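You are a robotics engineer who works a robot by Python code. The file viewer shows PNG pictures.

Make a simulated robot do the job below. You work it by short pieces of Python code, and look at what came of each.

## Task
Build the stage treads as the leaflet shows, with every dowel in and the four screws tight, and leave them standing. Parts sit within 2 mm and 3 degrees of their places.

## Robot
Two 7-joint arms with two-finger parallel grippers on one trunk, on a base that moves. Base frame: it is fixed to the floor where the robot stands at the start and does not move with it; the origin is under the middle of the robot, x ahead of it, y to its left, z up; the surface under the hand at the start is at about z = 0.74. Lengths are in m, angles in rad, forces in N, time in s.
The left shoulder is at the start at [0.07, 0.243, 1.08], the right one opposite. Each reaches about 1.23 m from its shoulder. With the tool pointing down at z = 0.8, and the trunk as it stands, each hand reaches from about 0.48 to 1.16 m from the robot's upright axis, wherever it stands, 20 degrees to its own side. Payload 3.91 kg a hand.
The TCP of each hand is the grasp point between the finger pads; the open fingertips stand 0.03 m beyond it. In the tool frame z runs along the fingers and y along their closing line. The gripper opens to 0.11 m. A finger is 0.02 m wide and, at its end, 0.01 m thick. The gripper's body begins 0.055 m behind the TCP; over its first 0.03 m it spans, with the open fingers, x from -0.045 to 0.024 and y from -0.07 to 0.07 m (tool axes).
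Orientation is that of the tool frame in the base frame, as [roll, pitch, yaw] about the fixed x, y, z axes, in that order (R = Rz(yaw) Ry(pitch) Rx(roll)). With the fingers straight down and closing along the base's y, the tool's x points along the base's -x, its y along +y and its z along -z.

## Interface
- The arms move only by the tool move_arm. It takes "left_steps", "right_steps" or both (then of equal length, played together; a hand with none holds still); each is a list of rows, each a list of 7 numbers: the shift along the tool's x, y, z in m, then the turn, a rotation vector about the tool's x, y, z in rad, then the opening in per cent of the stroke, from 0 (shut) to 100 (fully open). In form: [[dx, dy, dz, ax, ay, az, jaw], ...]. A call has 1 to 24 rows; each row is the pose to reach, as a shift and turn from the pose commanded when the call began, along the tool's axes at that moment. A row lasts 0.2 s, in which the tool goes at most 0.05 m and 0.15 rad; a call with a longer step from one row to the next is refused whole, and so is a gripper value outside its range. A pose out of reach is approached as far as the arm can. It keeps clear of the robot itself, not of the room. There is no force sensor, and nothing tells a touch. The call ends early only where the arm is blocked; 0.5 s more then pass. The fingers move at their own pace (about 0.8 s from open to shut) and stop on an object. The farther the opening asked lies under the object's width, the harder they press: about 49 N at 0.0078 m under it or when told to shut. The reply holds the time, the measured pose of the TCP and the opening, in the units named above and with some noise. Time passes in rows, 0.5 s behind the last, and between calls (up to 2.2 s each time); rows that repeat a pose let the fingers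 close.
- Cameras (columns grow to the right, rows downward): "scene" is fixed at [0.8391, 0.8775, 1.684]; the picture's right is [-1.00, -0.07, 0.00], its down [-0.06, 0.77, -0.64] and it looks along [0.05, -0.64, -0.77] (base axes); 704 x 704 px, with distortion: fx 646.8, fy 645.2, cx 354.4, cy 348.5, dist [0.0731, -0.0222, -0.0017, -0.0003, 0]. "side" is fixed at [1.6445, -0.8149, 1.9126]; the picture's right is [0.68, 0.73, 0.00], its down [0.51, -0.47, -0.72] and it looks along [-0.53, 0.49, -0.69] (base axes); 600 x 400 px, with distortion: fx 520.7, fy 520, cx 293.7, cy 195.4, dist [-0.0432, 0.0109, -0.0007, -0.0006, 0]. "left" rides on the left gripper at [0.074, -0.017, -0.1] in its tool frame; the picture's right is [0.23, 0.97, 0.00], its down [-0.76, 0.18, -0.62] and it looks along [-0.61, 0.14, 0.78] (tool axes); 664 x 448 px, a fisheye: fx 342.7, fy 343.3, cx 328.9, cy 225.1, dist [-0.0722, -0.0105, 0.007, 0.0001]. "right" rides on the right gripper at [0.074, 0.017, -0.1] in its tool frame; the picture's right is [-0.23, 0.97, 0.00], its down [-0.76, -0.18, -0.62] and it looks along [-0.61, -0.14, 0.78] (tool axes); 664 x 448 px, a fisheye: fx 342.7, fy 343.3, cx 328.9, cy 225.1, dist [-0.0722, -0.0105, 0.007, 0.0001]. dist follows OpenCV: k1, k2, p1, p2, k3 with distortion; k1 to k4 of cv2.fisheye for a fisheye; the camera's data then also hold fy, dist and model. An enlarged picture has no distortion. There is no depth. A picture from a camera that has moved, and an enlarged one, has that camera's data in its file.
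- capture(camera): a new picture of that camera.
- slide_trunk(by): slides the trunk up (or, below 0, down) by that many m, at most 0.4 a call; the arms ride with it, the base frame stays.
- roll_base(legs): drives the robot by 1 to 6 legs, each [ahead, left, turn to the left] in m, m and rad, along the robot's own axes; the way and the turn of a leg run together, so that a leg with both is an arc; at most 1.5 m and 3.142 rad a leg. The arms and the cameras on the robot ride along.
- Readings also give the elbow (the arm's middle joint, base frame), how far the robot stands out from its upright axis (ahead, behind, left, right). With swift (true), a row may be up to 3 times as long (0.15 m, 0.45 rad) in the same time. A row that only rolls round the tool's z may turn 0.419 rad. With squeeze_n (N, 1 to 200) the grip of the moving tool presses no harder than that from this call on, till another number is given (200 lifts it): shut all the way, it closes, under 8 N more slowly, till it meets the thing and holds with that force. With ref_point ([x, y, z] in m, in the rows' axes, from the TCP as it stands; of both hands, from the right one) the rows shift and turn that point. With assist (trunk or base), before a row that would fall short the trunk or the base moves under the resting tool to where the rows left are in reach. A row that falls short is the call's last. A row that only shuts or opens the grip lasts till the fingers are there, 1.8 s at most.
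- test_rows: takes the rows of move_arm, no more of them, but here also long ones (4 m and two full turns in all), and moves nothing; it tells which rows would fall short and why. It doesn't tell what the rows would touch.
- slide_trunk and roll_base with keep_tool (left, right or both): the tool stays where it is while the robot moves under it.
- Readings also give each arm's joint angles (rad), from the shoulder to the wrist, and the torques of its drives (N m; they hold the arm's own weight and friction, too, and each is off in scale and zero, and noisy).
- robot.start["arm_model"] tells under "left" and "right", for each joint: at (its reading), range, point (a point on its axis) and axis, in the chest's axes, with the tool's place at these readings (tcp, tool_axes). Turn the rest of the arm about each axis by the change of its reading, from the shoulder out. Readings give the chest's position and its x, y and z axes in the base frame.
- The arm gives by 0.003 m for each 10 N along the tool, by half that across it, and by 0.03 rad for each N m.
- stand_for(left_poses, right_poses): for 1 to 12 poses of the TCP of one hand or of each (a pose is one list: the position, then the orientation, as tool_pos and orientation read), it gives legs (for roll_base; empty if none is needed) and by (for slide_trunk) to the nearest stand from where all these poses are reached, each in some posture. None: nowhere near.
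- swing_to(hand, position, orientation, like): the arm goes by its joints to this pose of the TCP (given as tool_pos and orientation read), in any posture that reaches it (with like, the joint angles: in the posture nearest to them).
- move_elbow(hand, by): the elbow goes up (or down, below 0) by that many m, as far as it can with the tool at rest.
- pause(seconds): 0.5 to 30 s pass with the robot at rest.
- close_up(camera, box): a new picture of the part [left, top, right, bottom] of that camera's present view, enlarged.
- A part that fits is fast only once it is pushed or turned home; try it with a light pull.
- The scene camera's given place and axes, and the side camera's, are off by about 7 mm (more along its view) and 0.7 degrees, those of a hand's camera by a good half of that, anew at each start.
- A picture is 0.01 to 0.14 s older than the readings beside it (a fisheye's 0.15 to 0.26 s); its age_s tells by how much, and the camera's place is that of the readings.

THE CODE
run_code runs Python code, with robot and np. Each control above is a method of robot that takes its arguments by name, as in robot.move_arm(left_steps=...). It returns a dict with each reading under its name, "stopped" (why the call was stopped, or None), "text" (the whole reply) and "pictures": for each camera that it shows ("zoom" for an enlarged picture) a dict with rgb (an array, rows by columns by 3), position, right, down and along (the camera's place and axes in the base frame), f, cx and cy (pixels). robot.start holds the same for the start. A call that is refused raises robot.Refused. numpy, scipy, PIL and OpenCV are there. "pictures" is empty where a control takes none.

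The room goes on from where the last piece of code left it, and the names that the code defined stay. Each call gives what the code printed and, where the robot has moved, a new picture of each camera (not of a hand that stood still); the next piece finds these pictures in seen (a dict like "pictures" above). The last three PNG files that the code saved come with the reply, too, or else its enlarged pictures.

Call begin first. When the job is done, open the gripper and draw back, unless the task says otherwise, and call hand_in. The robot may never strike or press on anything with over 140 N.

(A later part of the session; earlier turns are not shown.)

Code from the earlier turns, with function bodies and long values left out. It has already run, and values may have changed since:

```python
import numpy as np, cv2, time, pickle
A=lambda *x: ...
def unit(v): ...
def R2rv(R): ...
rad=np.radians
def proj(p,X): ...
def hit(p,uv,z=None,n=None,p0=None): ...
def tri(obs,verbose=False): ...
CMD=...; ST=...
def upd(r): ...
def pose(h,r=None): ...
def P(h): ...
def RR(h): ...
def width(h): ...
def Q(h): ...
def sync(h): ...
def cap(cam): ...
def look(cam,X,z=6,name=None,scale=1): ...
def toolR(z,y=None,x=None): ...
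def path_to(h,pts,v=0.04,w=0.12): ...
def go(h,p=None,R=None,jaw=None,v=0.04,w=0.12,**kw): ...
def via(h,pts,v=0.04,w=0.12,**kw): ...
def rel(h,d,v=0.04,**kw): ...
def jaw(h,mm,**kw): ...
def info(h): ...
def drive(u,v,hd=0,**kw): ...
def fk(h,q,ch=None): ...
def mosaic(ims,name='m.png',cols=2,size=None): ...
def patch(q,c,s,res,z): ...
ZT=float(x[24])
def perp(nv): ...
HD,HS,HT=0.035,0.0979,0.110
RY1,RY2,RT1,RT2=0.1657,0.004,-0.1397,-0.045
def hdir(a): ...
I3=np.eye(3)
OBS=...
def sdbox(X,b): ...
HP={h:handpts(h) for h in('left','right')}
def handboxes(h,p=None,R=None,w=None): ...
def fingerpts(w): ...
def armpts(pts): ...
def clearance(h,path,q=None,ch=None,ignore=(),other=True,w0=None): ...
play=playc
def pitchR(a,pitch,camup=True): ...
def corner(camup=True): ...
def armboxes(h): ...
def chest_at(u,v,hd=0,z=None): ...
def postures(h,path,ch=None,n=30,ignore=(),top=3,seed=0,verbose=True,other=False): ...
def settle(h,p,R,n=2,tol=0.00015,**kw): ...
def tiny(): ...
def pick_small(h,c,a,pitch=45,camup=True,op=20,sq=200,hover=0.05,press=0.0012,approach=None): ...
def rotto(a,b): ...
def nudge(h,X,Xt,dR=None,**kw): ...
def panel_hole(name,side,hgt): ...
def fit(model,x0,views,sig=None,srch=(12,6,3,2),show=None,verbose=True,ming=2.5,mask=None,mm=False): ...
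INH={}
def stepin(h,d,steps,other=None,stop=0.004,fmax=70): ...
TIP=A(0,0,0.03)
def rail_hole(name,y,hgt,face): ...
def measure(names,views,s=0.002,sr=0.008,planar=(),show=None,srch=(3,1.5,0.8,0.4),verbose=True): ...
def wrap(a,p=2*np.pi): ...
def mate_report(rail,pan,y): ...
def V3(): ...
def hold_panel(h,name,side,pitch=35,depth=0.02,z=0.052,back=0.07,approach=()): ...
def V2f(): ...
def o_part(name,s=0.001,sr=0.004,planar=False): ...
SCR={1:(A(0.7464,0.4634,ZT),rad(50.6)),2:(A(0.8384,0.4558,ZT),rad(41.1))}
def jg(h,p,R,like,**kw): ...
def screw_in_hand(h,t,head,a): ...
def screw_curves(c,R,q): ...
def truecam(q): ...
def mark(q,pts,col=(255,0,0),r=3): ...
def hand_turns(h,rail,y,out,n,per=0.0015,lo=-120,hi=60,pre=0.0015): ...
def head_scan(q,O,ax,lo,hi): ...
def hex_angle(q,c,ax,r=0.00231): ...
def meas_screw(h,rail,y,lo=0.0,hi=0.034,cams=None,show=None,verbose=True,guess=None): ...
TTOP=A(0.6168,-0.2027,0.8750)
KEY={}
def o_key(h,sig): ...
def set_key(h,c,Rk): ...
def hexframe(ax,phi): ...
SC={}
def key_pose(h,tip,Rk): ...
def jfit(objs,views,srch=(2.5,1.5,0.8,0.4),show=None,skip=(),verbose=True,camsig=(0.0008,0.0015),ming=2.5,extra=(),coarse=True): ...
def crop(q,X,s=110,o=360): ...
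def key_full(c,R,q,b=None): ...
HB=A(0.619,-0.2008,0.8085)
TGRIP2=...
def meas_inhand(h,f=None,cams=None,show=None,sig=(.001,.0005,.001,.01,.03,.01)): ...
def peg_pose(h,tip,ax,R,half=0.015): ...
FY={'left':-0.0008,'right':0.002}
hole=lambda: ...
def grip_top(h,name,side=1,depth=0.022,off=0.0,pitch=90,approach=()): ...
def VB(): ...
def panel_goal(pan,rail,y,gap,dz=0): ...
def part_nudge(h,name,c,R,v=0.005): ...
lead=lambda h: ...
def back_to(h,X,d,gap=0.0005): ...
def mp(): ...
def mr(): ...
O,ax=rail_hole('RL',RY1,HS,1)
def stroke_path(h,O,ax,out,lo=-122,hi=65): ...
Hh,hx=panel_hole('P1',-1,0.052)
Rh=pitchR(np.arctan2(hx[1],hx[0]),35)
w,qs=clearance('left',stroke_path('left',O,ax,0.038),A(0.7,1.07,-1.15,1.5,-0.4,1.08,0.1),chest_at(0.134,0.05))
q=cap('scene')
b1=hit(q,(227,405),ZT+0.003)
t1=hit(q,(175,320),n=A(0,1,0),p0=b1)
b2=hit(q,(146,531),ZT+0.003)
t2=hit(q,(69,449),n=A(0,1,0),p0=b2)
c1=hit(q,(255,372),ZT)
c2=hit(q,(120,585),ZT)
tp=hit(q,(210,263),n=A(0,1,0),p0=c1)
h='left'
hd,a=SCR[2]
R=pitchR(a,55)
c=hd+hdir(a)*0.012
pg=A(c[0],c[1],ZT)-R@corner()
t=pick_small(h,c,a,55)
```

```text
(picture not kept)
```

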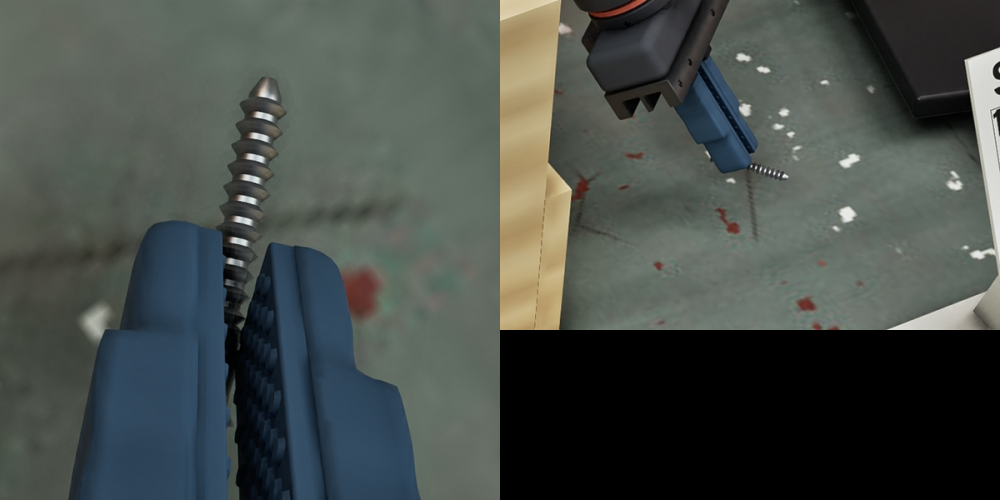

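```python
tiny()
measure(['P1','RL'],V2f(),s=0.001,sr=0.004,planar=['RL'],verbose=False); mate_report('RL','P1',RY1)
O,ax=rail_hole('RL',RY1,HS,1); p,R=peg_pose(h,O-ax*0.012,ax,pitchR(-np.pi/2,53),half=0.025)
rel(h,[0,0.02,0.14]); jg(h,p+A(-0.06,0.10,0.11),R,A(1.0,1.1,-1.3,1.6,-0.9,1.15,-1.3)); info(h)
via(h,[(p-ax*0.03,R),(p,R)]); sync(h); settle(h,p,R,1)
src='''
def screw_view(h,rail,y,cams,name='m.png'):
    O,ax=rail_hole(rail,y,HS,1); V=[look(c,O-ax*0.015,4.5 if c==h else 6) for c in cams]+[look(h,O,1.6)]
    (c,Rp),=jfit([o_part(rail,0.0005,0.001,planar=True)],V,verbose=False); OBS[rail]=(c,Rp,OBS[rail][2]); O,ax=rail_hole(rail,y,HS,1)
    t,R=jfit.tool[h]; cc=t+R@INH[h][0]; a=R@INH[h][1]; V=[truecam(q) for q in V[:-1]]; screw_view.V=V; ims=[]; screw_view.org=[]
    for q in V:
        q2=dict(q); q2['rgb']=mark(q,[cc+a*s for s in(0.025,0.015,0.005)],r=1); im=mark(q2,[O],(0,255,0),r=1); q2['rgb']=im; s=170 if q['cam']==h else 85
        u=proj(q,O-ax*0.012).astype(int); H,W=im.shape[:2]; screw_view.org.append((np.clip(u[0]-s,0,W-2*s),np.clip(u[1]-s,0,H-2*s),510/(2*s))); ims.append(crop(q2,O-ax*0.012,s,510))
    mosaic(ims,name,3); tip=cc+a*0.025; print('tip-hole',((tip-O)*1000).round(2),'axis err',(np.cross(ax,a)*1000).round(0),fit.inl); return tip,a,O,ax
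def screw_click(pts):
    return tri([(screw_view.V[k],((x-510*k+0.5)/screw_view.org[k][2]-0.5+screw_view.org[k][0],(y+0.5)/screw_view.org[k][2]-0.5+screw_view.org[k][1])) for k,(x,y) in pts.items()])
'''
exec(src); open('/workdir/runs/start0/lib3.py','a').write(src)
tip,sa,O,ax=screw_view(h,'RL',RY1,['left','scene','side'])
```

```text
RL P1 rail-panel dowel [ 0.07  0.03 -0.15] screw [ 0.15  0.05 -0.15] yaw 2.1 z [-0.1 -0.2 -0.1 -0.2] [ 0.3  0.3 -0.  -0.1]
posture differs [ 1.64  1.28 -1.83  1.87 -1.02  1.05 -1.16] [ 1.2   1.28 -1.3   1.86 -1.13  1.18 -1.09]
left p [0.8362 0.4634 0.9788] z [ 0.016 -0.599 -0.8  ] x [ 0.022 -0.8    0.6  ] w 4.7 err [-2.1 -0.   2.8] [ 2.  0. -2.] q [ 1.64  1.28 -1.83  1.87 -1.02  1.05 -1.16] elb [0.39 0.82 1.23]
tip-hole [-0.63 11.9   0.16] axis err [ 1.  0. -1.] [(134, 147), (12, 12), (62, 72), (321, 324)]
at 1223 s; pictures: scene, left, side, t.png, m.png
```

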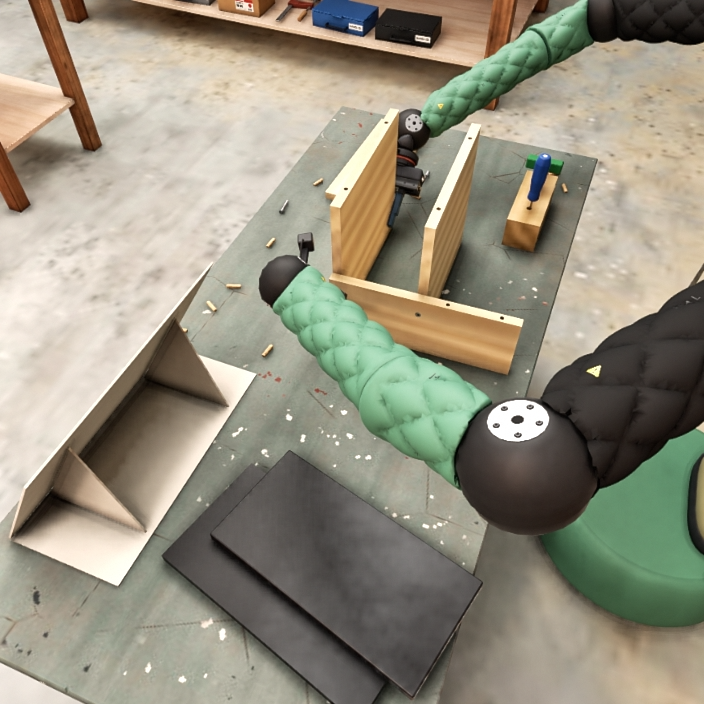

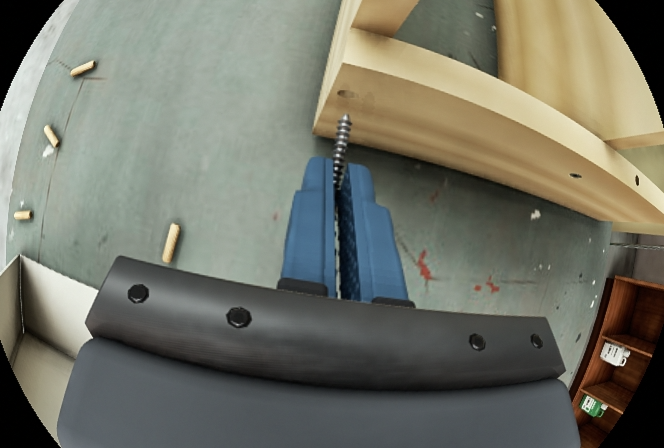

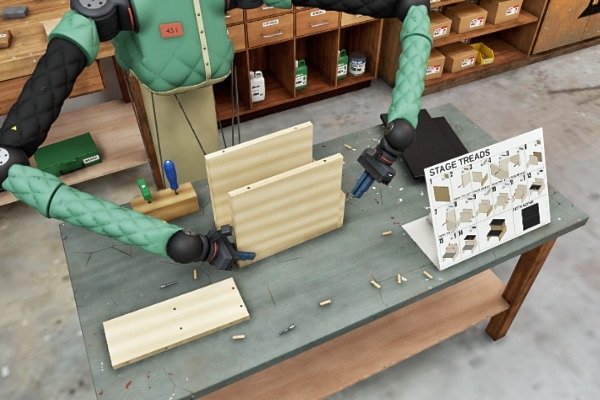

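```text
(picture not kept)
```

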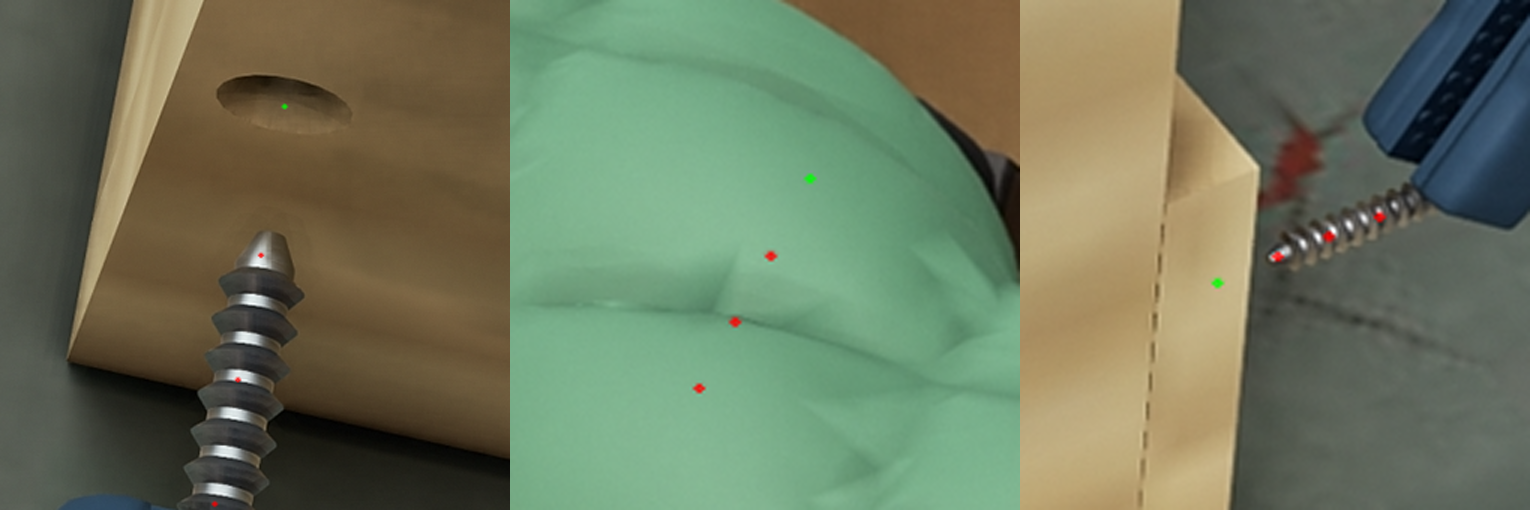

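```python
tiny()
X,res=screw_click({0:(271,234),2:(1269,259)}); print((X-tip)*1000,res*1000)
t,R=jfit.tool[h]; INH[h]=(INH[h][0]+R.T@(X-tip),INH[h][1])
nudge(h,X,O-ax*0.003,rotto(sa,ax),v=0.005); tip,sa,O,ax=screw_view(h,'RL',RY1,['left','side'],'a.png')
nudge(h,tip,O-ax*0.001,v=0.005); adv,lag=stepin(h,ax,[0.003]*5+[0.002]*6,'right',stop=0.0035)
tip,sa,O,ax=screw_view(h,'RL',RY1,['left','side'])
```

```text
[-0.3107 -1.6513 -0.0006] [0.2098 0.2098]
tip-hole [-0.57  2.87 -0.75] axis err [0. 0. 0.] [(129, 144), (63, 72), (312, 316)]
cmd:adv 3.0:3.1/-0.0(0N) 6.0:4.5/-0.0(-2N) 9.0:8.5/-0.0(-1N) 12.0:11.2/-0.0(1N) 15.0:15.3/-0.0(2N) 17.0:16.0/-0.0(0N) 19.0:19.3/-0.0(1N) 21.0:19.7/-0.0(2N) 23.0:19.9/0.1(7N) 25.0:20.3/0.2(8N) lateral [ 0.9  0.  -1.8]
tip-hole [  0.31 -20.58  -1.14] axis err [4. 0. 3.] [(65, 75), (60, 70), (211, 224)]
at 1230 s; pictures: scene, left, side, t.png, a.png, m.png
```

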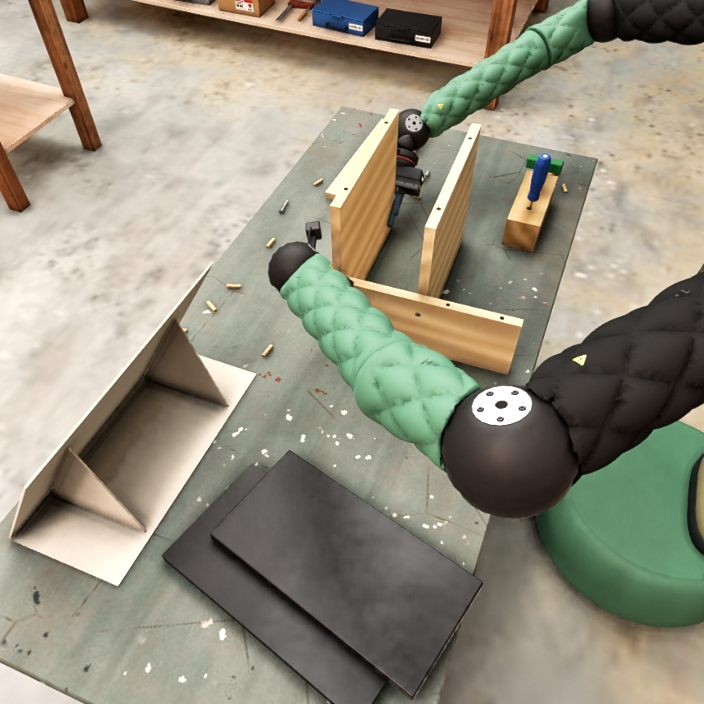

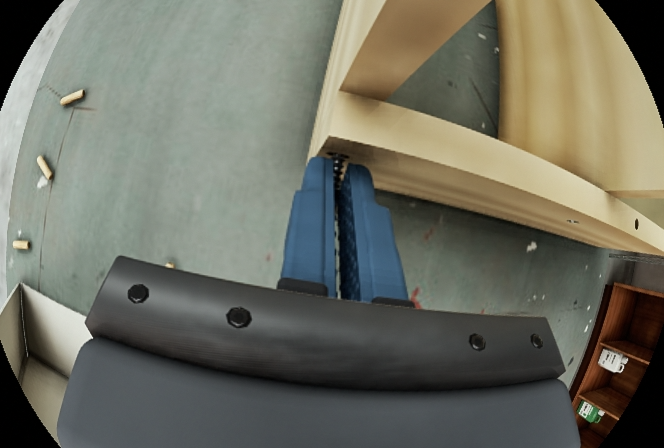

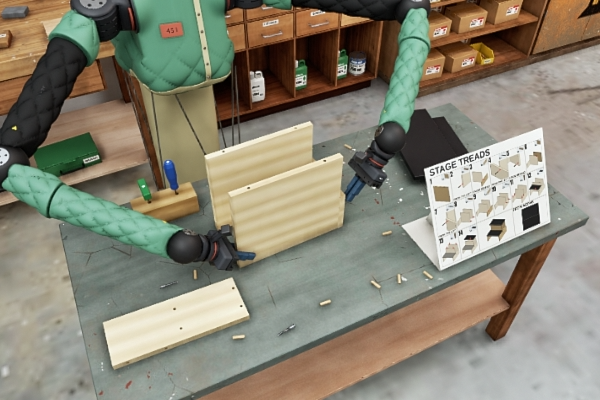

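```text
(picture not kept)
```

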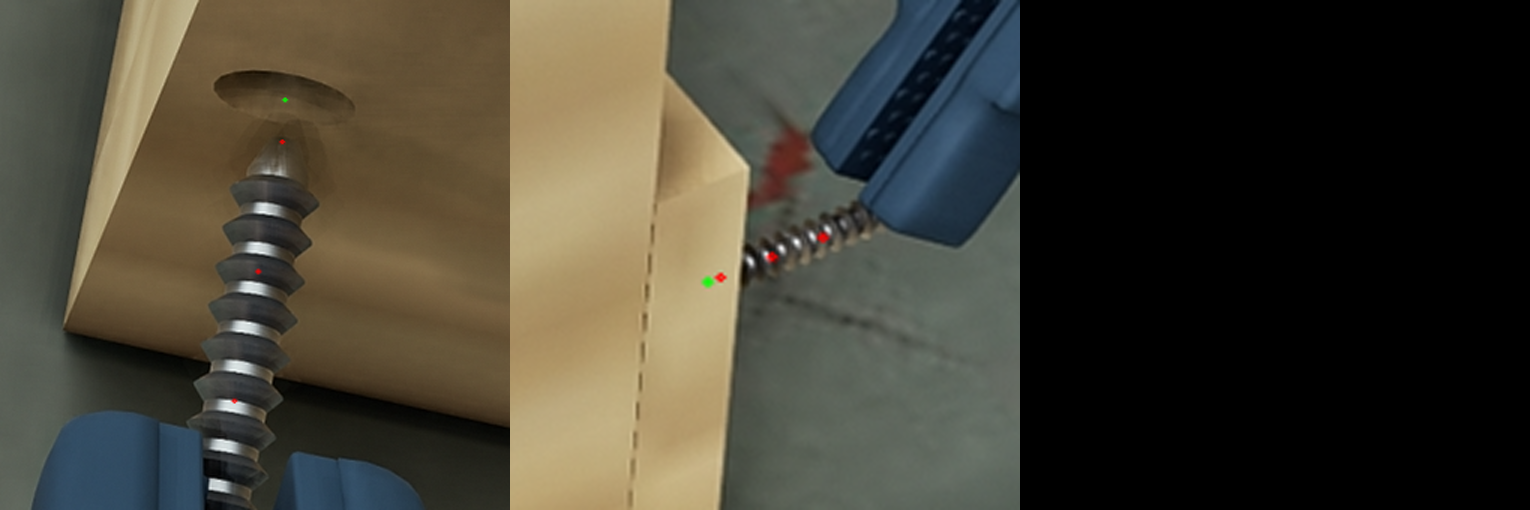

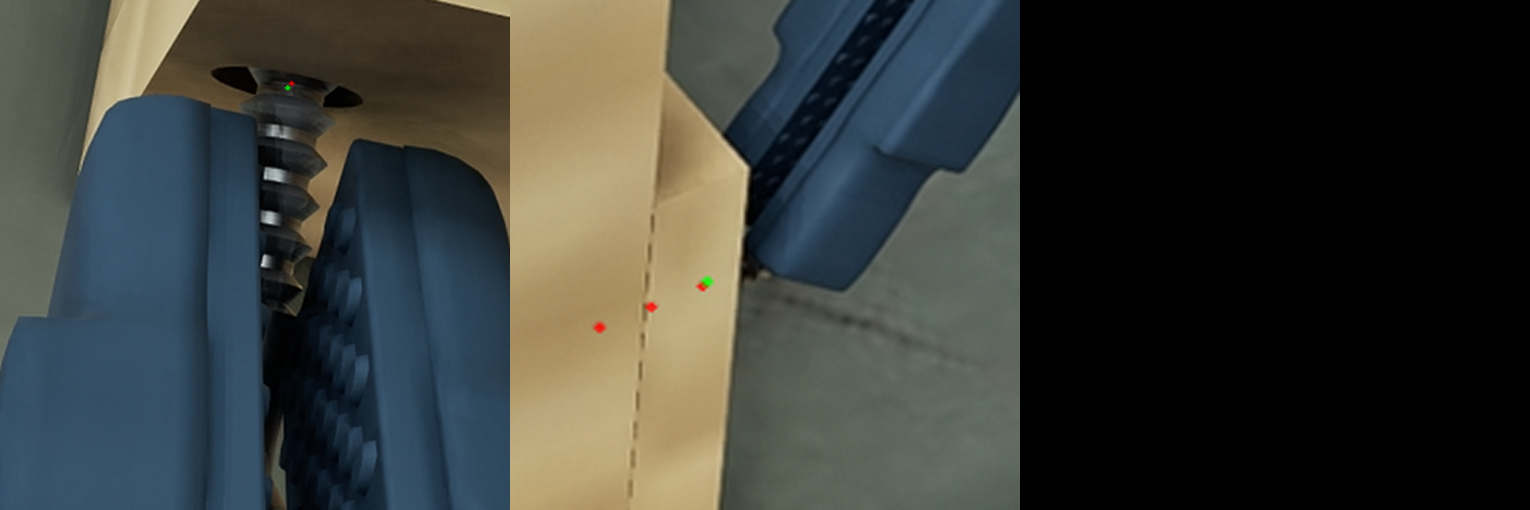

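```python
tiny()
rel(h,-ax*0.003+A(0,0,0.0008),safe=False); jaw(h,20,safe=False); rel(h,-ax*0.02+A(0,0,0.03),v=0.012,safe=False); rel(h,-ax*0.03,safe=False)
Rh=toolR(ax,x=[0,0,1]); ph=O-ax*0.045-Rh@TIP
via(h,[(ph-ax*0.02+A(0,0,0.03),Rh)]); info(h)
def elbow(h,z):
    for i in range(2):
        by=z-ST[h+'_elbow'][2]
        if abs(by)>0.01: r=upd(robot.move_elbow(hand=h,by=float(by)))
    sync(h); info(h)
elbow(h,1.05); go(h,ph,Rh); settle(h,ph,Rh,1)
out,O,ax=meas_screw(h,'RL',RY1,0.026,0.034,cams=['left','scene','side']); mosaic([meas_screw.im,meas_screw.V[1],meas_screw.V[2]],'m.png',3,520)
w,qs=clearance(h,stroke_path(h,O,ax,0.03)[::-1][2:]); print({k:v for k,v in w.items() if v[0]<0.04},qs[0].round(2),qs[-1].round(2))
```

```text
left p [0.8979 0.3962 0.8647] z [ 0.033 -0.999  0.008] x [-0.006  0.008  1.   ] w 20.1 err [ 0.3 -1.6 -2.3] [-6. -6.  3.] q [ 0.97  1.06 -1.41  1.49 -0.06  1.11 -2.02] elb [0.46 0.76 1.07]
left p [0.8974 0.3965 0.8648] z [ 0.032 -0.999  0.006] x [-0.004  0.006  1.   ] w 20.1 err [0. 0. 0.] [0. 0. 0.] q [ 0.9   1.05 -1.3   1.49 -0.13  1.11 -1.97] elb [0.45 0.76 1.05]
out 33.05 off -0.2 score 6 hex 12 (19) [(30, 39), (62, 68), (63, 71)]
{('hand', 'table'): (0.0207, 5), ('hand', 'leaflet'): (0.028, 3), ('arm', 'T1'): (0.0122, 0), ('hand', 'T1'): (0.0128, 1), ('arm', 'T2'): (0.0276, 0), ('hand', 'T2'): (0.0285, 0), ('hand', 'leafbase'): (0.0167, 4)} [ 0.82  1.05 -1.23  1.38 -0.13  1.23 -2.22] [ 1.15  1.08 -1.71  1.41  0.08  1.2  -0.04]
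at 1237 s; pictures: scene, left, side, t.png, m.png
```

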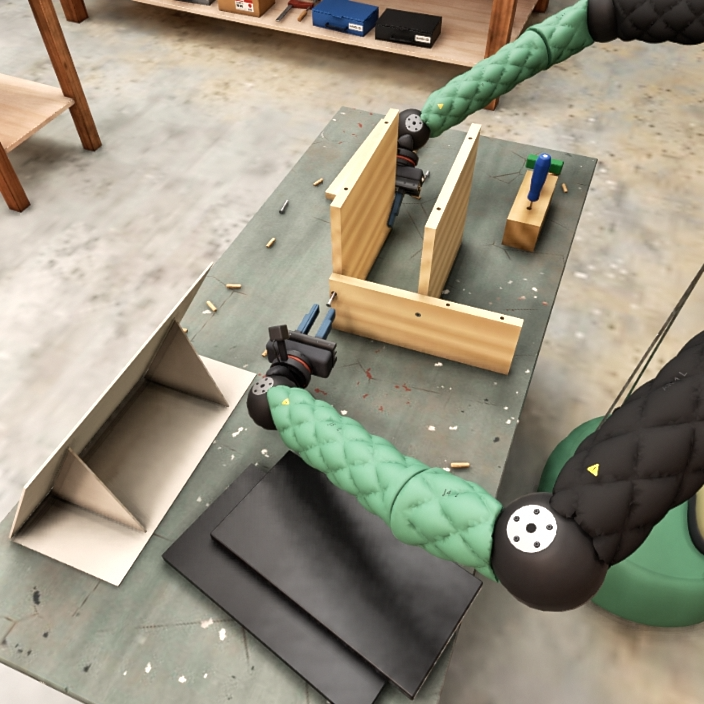

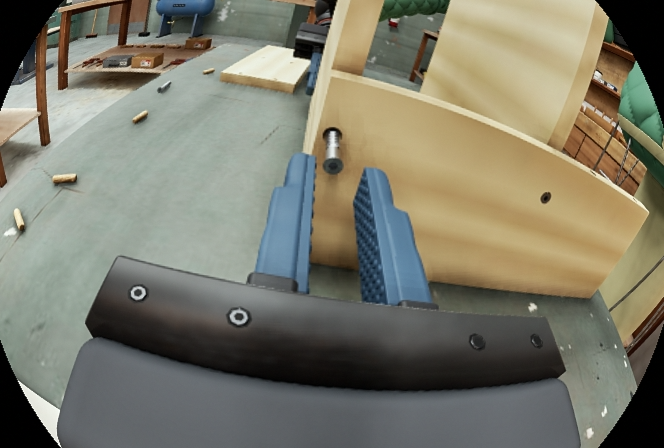

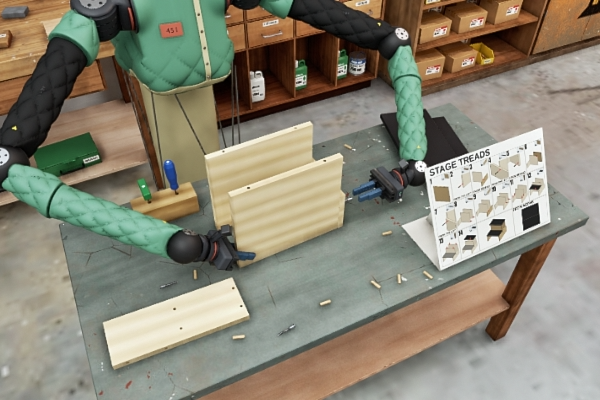

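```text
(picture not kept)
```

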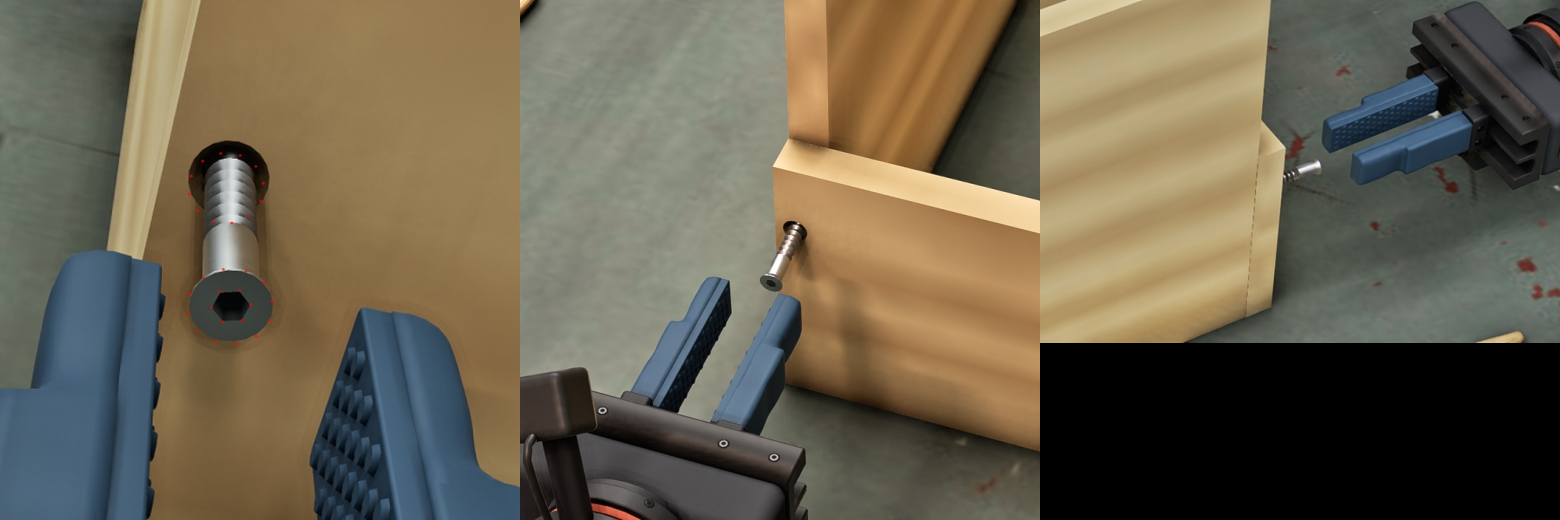

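```python
tiny()
src='''
def elbow(h,z):
    for i in range(2):
        by=z-ST[h+'_elbow'][2]
        if abs(by)>0.01: r=upd(robot.move_elbow(hand=h,by=float(by)))
    sync(h); info(h)
def stroke_path(h,O,ax,out,lo=-122,hi=65):
    return [key_pose(h,O-ax*out,hexframe(ax,a+30))+(68.5,) for a in np.linspace(lo,hi,8)]
def meas_screw(h,rail,y,lo=0.0,hi=0.034,cams=None,show=None,verbose=True,guess=None):
    O,ax=rail_hole(rail,y,HS,1); X=O-ax*(lo+hi)*0.3; V=[look(c,X,5.5 if c==h else 6) for c in (cams or [h,'scene' if h=='left' else 'side'])]+[look(h,O,1.6)]
    (c,Rp),=jfit([o_part(rail,0.0007,0.001,planar=True)],V,verbose=verbose); OBS[rail]=(c,Rp,OBS[rail][2]); O,ax=rail_hole(rail,y,HS,1)
    q=truecam(V[0]); sc,s,off=head_scan(q,O,ax,lo,hi); side=unit(np.cross(ax,O-q['position'])); hd=O-ax*s+side*off
    hx=hex_angle(q,hd,ax); meas_screw.V=V; meas_screw.q=q; meas_screw.hex=hx[1]; meas_screw.head=hd
    e1,e2=perp(ax); a=np.linspace(0,2*np.pi,12,endpoint=False)[:,None]; up=A(0,0,1); rt=np.cross(ax,up); an=rad(hx[1]+60*np.arange(6))[:,None]; ring=np.cos(a)*e1+np.sin(a)*e2
    meas_screw.im=mark(q,np.vstack([hd+ring*0.005,O+ring*0.0051,hd+up*hx[2]+rt*hx[3]+0.00231*(np.cos(an)*up+np.sin(an)*rt)]),r=1)
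    ims=[dict(q,rgb=meas_screw.im)]+[dict(v,rgb=mark(v,hd+ring*0.005,r=1)) for v in V[1:-1]]; mosaic([crop(v,O-ax*s*0.6,200 if k==0 else 90,450) for k,v in enumerate(ims)],'m.png',3)
    if verbose: print('out %.2f off %.1f score %.0f hex %.0f (%.0f)'%(s*1000,off*1000,sc,hx[1],hx[0]),fit.inl)
    return s,O,ax
'''
exec(src); open('/workdir/runs/start0/lib3.py','a').write(src)
out,O,ax=meas_screw(h,'RL',RY1,0.026,0.034,cams=['left','scene','side']); import shutil; shutil.copy('m.png','a.png')
hand_turns(h,'RL',RY1,min(out,0.030),2); settle(h,ph,Rh,1)
out,O,ax=meas_screw(h,'RL',RY1,0.024,0.034,cams=['left','scene','side'])
```

```text
inl [(28, 44), (61, 67), (63, 71), (248, 250)] | d [-0.0, 0.0, 0.0, 0.0, 0.0, -0.0] [-1.9, 0.0, -3.5, -0.2, -0.3, 0.6] | sd [0.09, 0.13, 0.01] [0.13, 0.27, 0.12]
out 33.65 off 0.0 score -17 hex 14 (10) [(28, 44), (61, 67), (63, 71), (248, 250)]
['w8.2 t0.04', 'w8.2 t-0.03']
inl [(29, 44), (57, 68), (68, 72), (246, 250)] | d [-0.3, -0.1, 0.0, 0.0, 0.0, -0.4] [-0.3, 0.5, -0.7, -0.2, 1.0, 1.2] | sd [0.11, 0.13, 0.01] [0.15, 0.29, 0.13]
out 30.15 off 0.0 score 15 hex 48 (20) [(29, 44), (57, 68), (68, 72), (246, 250)]
at 1261 s; pictures: scene, left, side, t.png, a.png, m.png
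```

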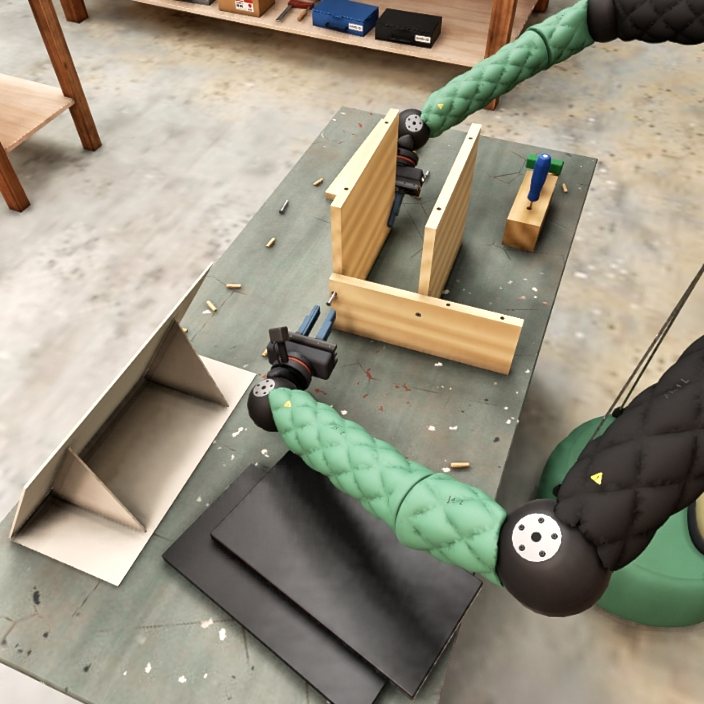

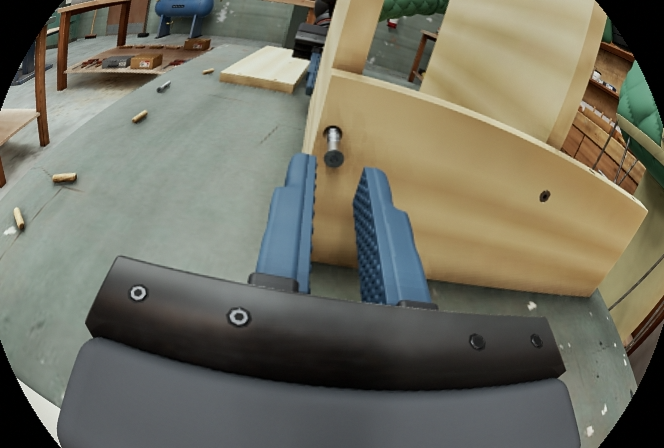

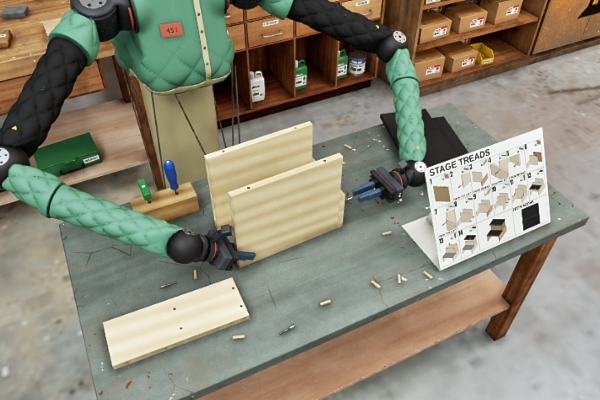

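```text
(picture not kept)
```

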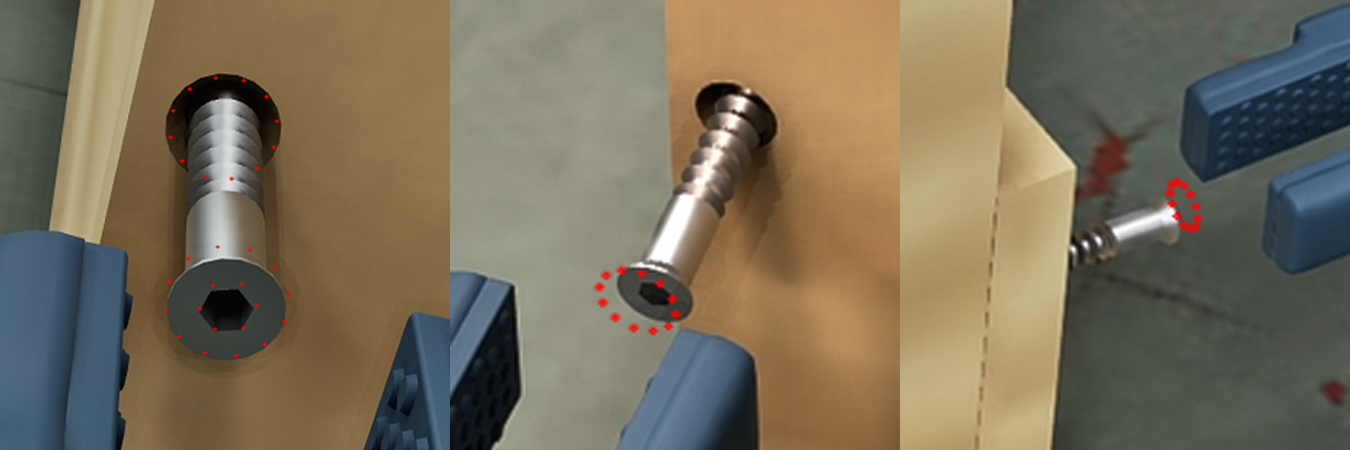

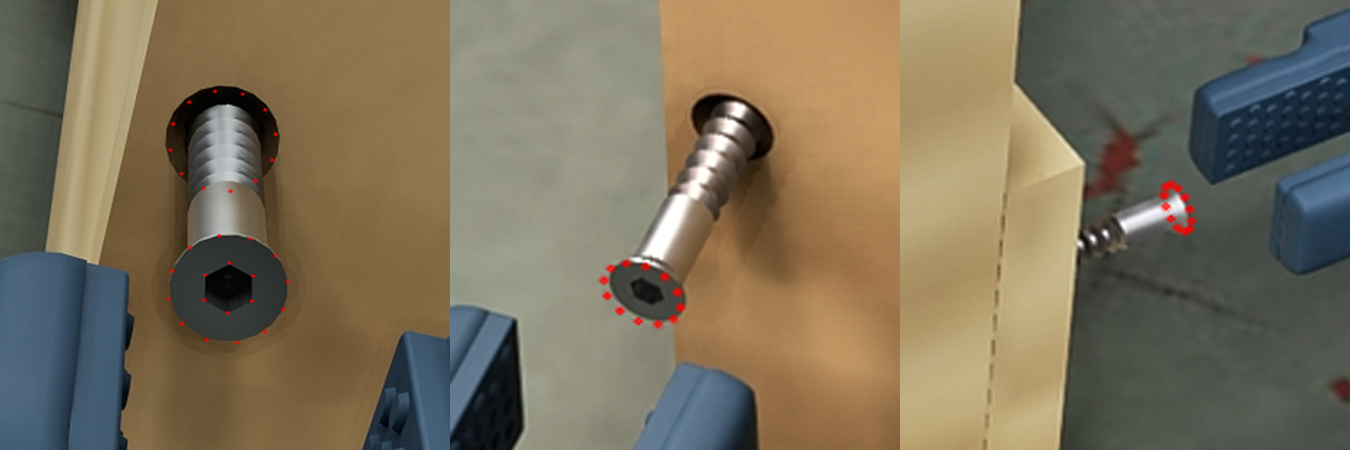

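```python
tiny()
SC.update(out=0.0295,phi=48.); QS2=Q(h)
via(h,[(ph-ax*0.04+A(-0.01,0,0.05),None),([0.80,0.45,1.05],pitchR(-np.pi/2,40)),([0.70,0.40,1.15],pitchR(-np.pi/2,70),100)])
pk,Rk=TGRIP2; path=path_to(h,[([0.63,0.2,1.15],Rk),([0.62,-0.2,1.08],Rk),(pk+A(0,0,0.07),Rk)])
w,qs=clearance(h,path+[(pk,Rk)]); print({k:v for k,v in w.items() if v[0]<0.05},qs[-1].round(2))
def armgap(h,path,qs):
    o='left' if h=='right' else 'right'; bs=armboxes(o)+handboxes(o); m=9
    for s,q in zip(path,qs):
        X,r=armpts(fk(h,q)[2]); Hh=s[0]+np.vstack([HP[h],fingerpts(0.11)])@s[1].T
        for b in bs: m=min(m,(sdbox(X,b)-r).min(),sdbox(Hh,b).min())
    return m
g=armgap(h,path+[(pk,Rk)],qs); print('arm gap',g)
if g>0.03:
    play({h:path}); sync(h); settle(h,pk+A(0,0,0.07),Rk,1); info(h); mosaic([look(h,TTOP,3),look('side',TTOP,5)],'m.png',2,500)
```

```text
{('finger', 'block'): (0.0347, 21), ('hand', 'blue'): (0.02, 21), ('arm', 'P2'): (0.0314, 21), ('hand', 'green'): (0.0449, 21), ('finger', 'green'): (0.0118, 21)} [ 1.39  0.02 -1.75  1.89 -1.82  1.46  0.3 ]
arm gap 0.043676571301997626
left p [ 0.6173 -0.2012  0.9381] z [ 0.016 -0.014 -1.   ] x [-0.04  -0.999  0.013] w 109.5 err [-1.  -2.  -2.8] [-3.  0. -2.] q [ 1.46  0.03 -1.67  1.94 -1.74  1.51  0.32] elb [0.74 0.28 1.17]
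at 1270 s; pictures: scene, left, side, t.png, m.png
```

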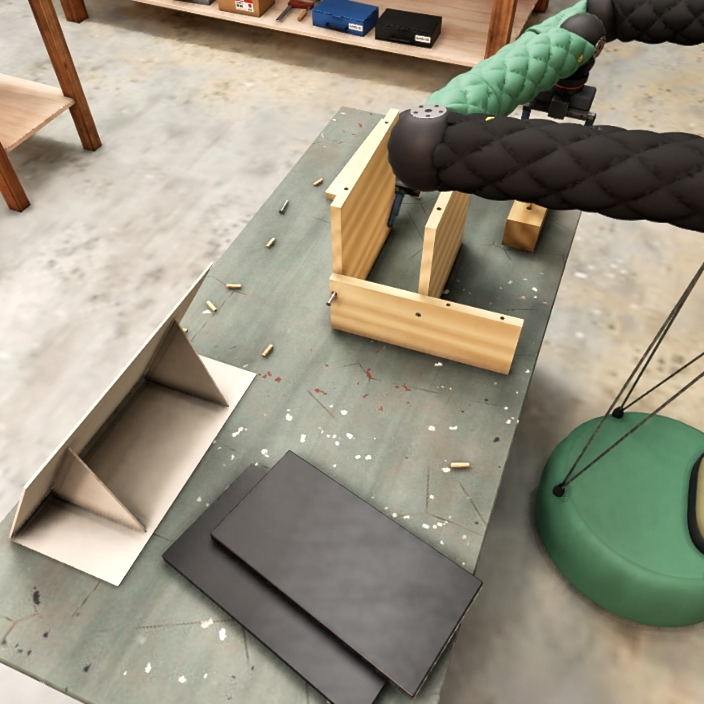

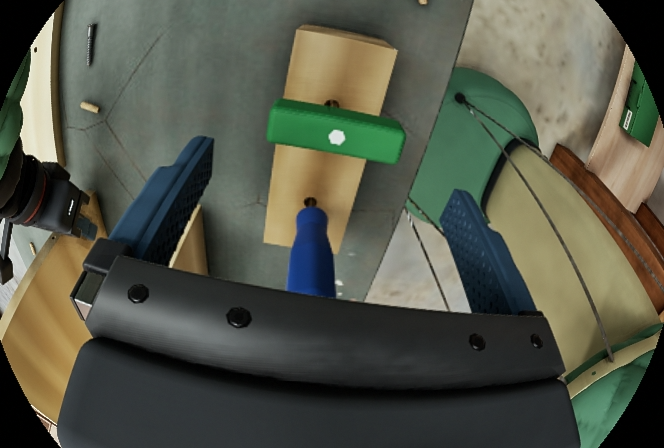

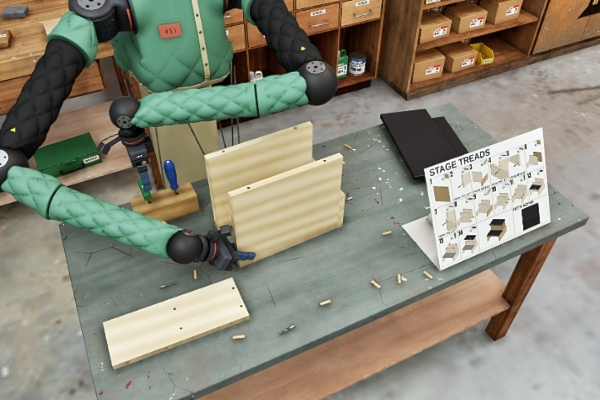

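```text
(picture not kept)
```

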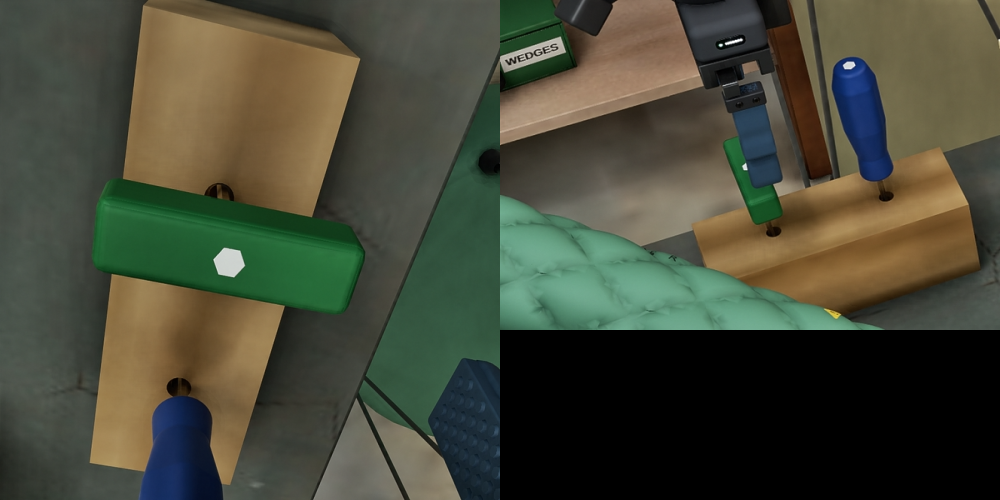

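```python
tiny()
src='''
def key_top(h):
    q=look(h,TTOP,4); im=q['rgb'].astype(int); m=((im.min(2)>150)&(im.max(2)-im.min(2)<30)).astype(np.uint8); n,lab,st,cen=cv2.connectedComponentsWithStats(m); uv=proj(q,TTOP)
    k=min([k for k in range(1,n) if st[k,4]>200],key=lambda k:np.linalg.norm(cen[k]-uv)); X=hit(q,cen[k],0.8755)
    s=0.11; res=0.0003; im=patch(q,X,s,res,0.872).astype(int); g=((im[...,1]>im[...,0]*1.6)&(im[...,1]>im[...,2]*1.3)).astype(np.uint8); ys,xs=np.where(g); r=cv2.minAreaRect(np.stack([xs,ys],1).astype(np.float32)); b=cv2.boxPoints(r)
    e=max([b[1]-b[0],b[2]-b[1]],key=np.linalg.norm); return X,wrap(np.arctan2(-e[0],-e[1]),np.pi)
def refit_key(h,cams,show=None,wide=True):
    p,R=pose(h); V=[look(c,p+R@(KEY[h][0]*(0.8 if c==h else 0.55)),4.5 if c==h else 6) for c in cams]
    for sr,s in(((4,2.5,1.2,0.6),1),((1.2,0.6,0.4),0.3)):
        ok=o_key(h,[.002*s,.002*s,.001*s,.02*s,.02*s,.02]); ok['f']=key_full; (kc,kR),=jfit([ok],V,srch=sr,show=show,coarse=False); set_key(h,kc,kR)
    print('key',(KEY[h][0]*1000).round(1),KEY[h][1][:,2].round(3)); return kc,kR
'''
exec(src); open('/workdir/runs/start0/lib3.py','a').write(src)
X,a=key_top(h); print(X,a, 'expected',pk+Rk@(KEY[h][0]-KEY[h][1][:,2]*0.1284))
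Rg=toolR(unit(A(*HB[:2],0.78)-X),y=-hdir(a)); pg=X+Rg[:,2]*0.005-Rg[:,1]*FY[h]; print(pg-pk,R2rv(Rg@Rk.T))
settle(h,pg-Rg[:,2]*0.06,Rg,1); go(h,CMD[h][0]+Rg[:,2]*0.06,v=0.015,touch=['green']); settle(h,pg,Rg,2,tol=0.0005)
jaw(h,0,safe=False,squeeze_n=200); print(width(h)); OBS.pop('green'); sync(h)
stepin(h,-RR(h)[:,2],[0.01,0.02,0.02,0.025],stop=0.004); rel(h,[0,0,0.04],safe=False)
KEY[h]=(A(0,FY[h],0.1234),rotto(KEY[h][1][:,2],[0,0,1])@KEY[h][1]); refit_key(h,[h,'side'],show='f.png')
```

```text
[ 0.6186 -0.2083  0.8755] -0.34769285 expected [ 0.6189 -0.2018  0.876 ]
[-0.0004 -0.0084 -0.0004] [ 0.0911  0.0223 -0.3082]
0.0766
cmd:adv 10.0:8.8(4N) 30.0:28.2(4N) 50.0:49.0(3N) 75.0:75.2(3N) lateral [-2.4  0.9  0.1]
inl [(28, 58), (39, 71)] | d [0.4, -2.9, 0.9, 14.1, -4.3, 6.9] [0.5, -0.4, -0.6, -0.2, -0.2, -0.0] | sd [0.33, 0.12, 0.71] [0.7, 0.41, 0.66]
inl [(23, 40), (46, 69)] | d [0.2, -0.1, 0.1, 0.4, -1.0, 7.8] [0.5, -0.2, -0.5, -0.1, -0.2, -0.0] | sd [0.29, 0.11, 0.29] [0.63, 0.36, 0.58]
key [  0.6  -3.8 124.3] [-0.005 -0.015  1.   ]
at 1279 s; pictures: scene, left, side, t.png, f.png
```

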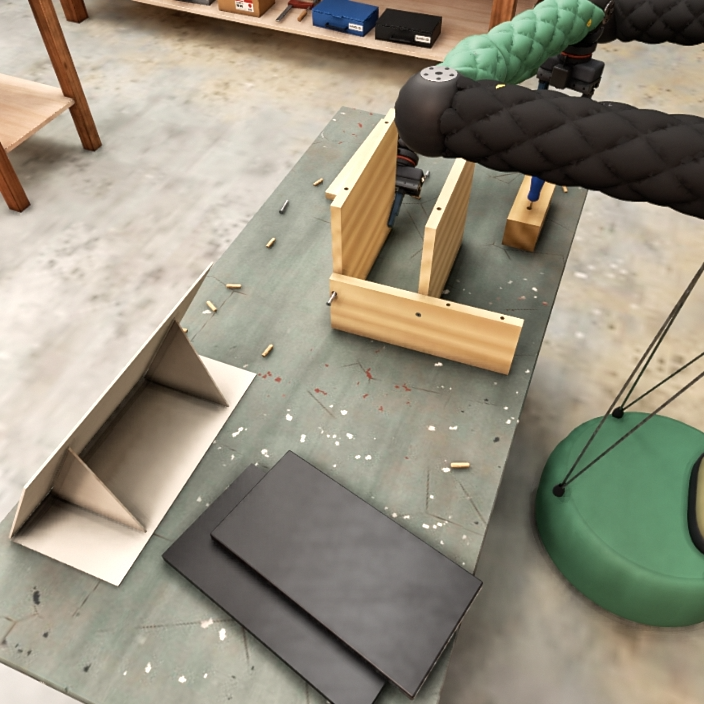

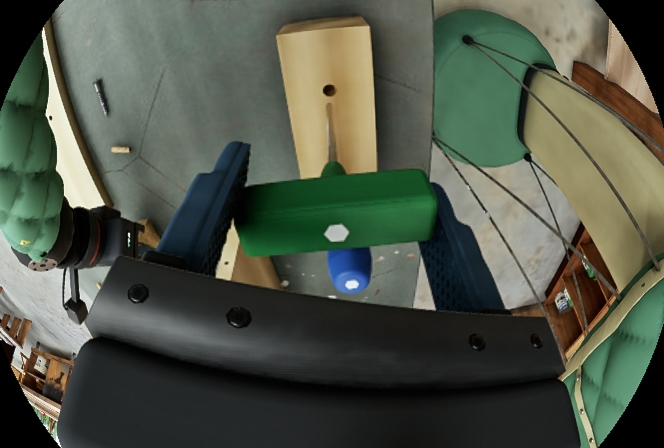

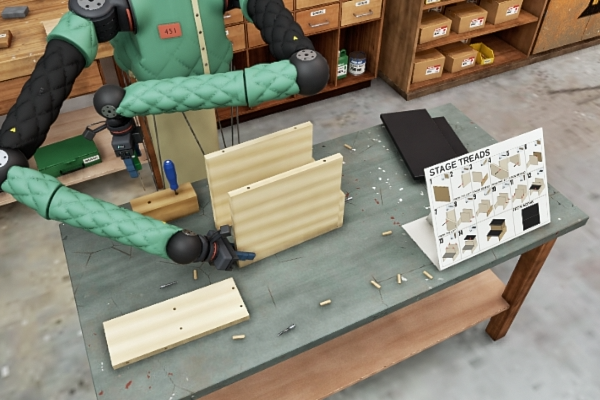

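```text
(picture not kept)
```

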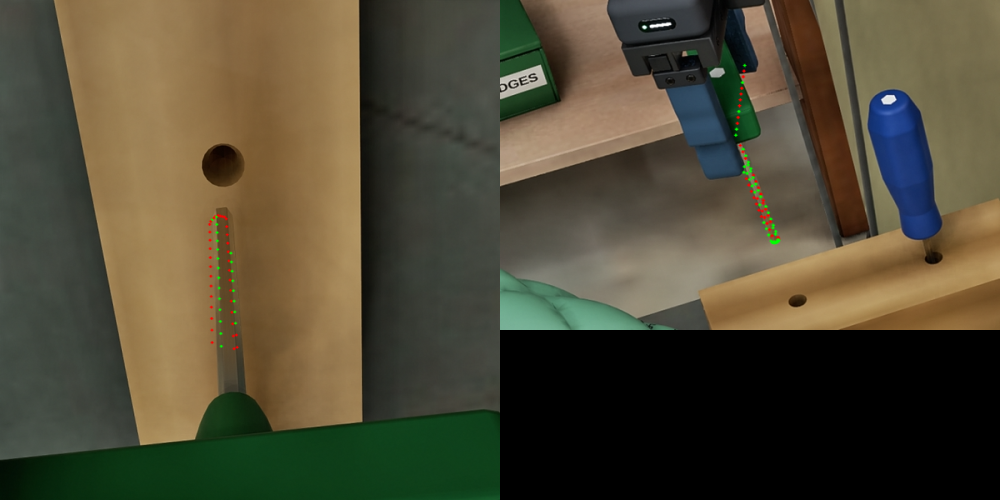

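```python
tiny()
KEY0=(A(0.0004,0.0011,0.1233),KEY[h][1].copy())
rel(h,[0,0,-0.04],safe=False); rel(h,RR(h)[:,2]*0.008,safe=False)
V=[look(c,HB,6) for c in('left','side')]; mosaic([crop(q,HB,150,450) for q in V],'m.png',2); print(P(h)+RR(h)@KEY[h][0]-HB)
```

```text
[ 0.0027 -0.0019  0.0028]
at 1280 s; pictures: scene, left, side, t.png, m.png
```

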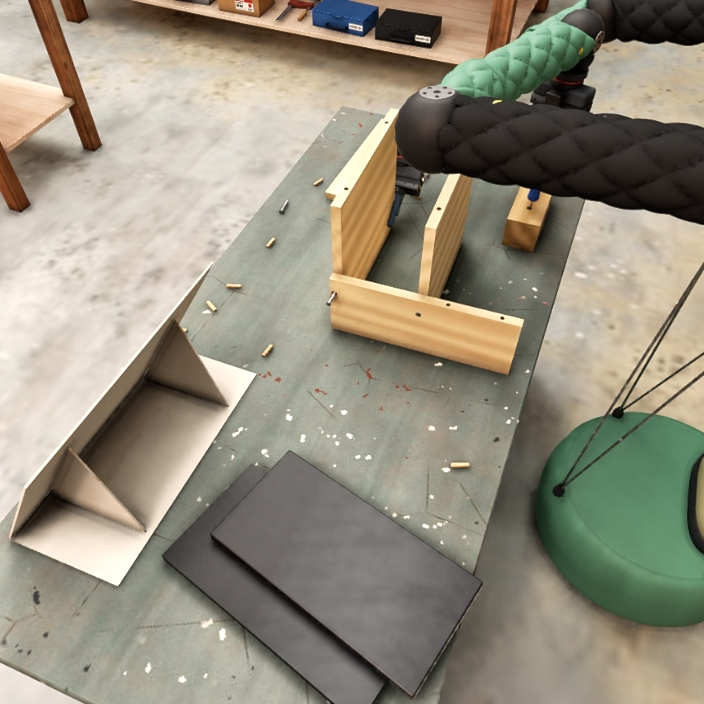

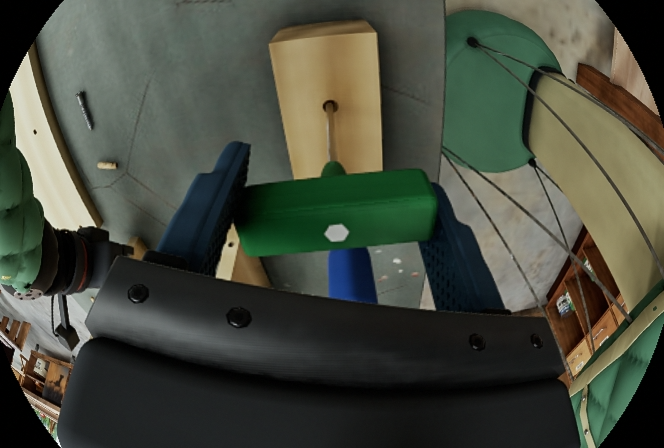

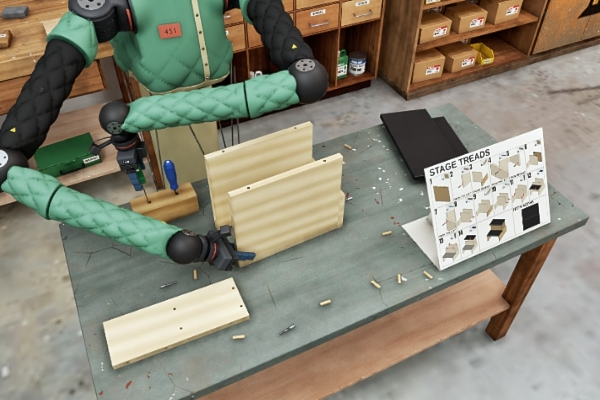

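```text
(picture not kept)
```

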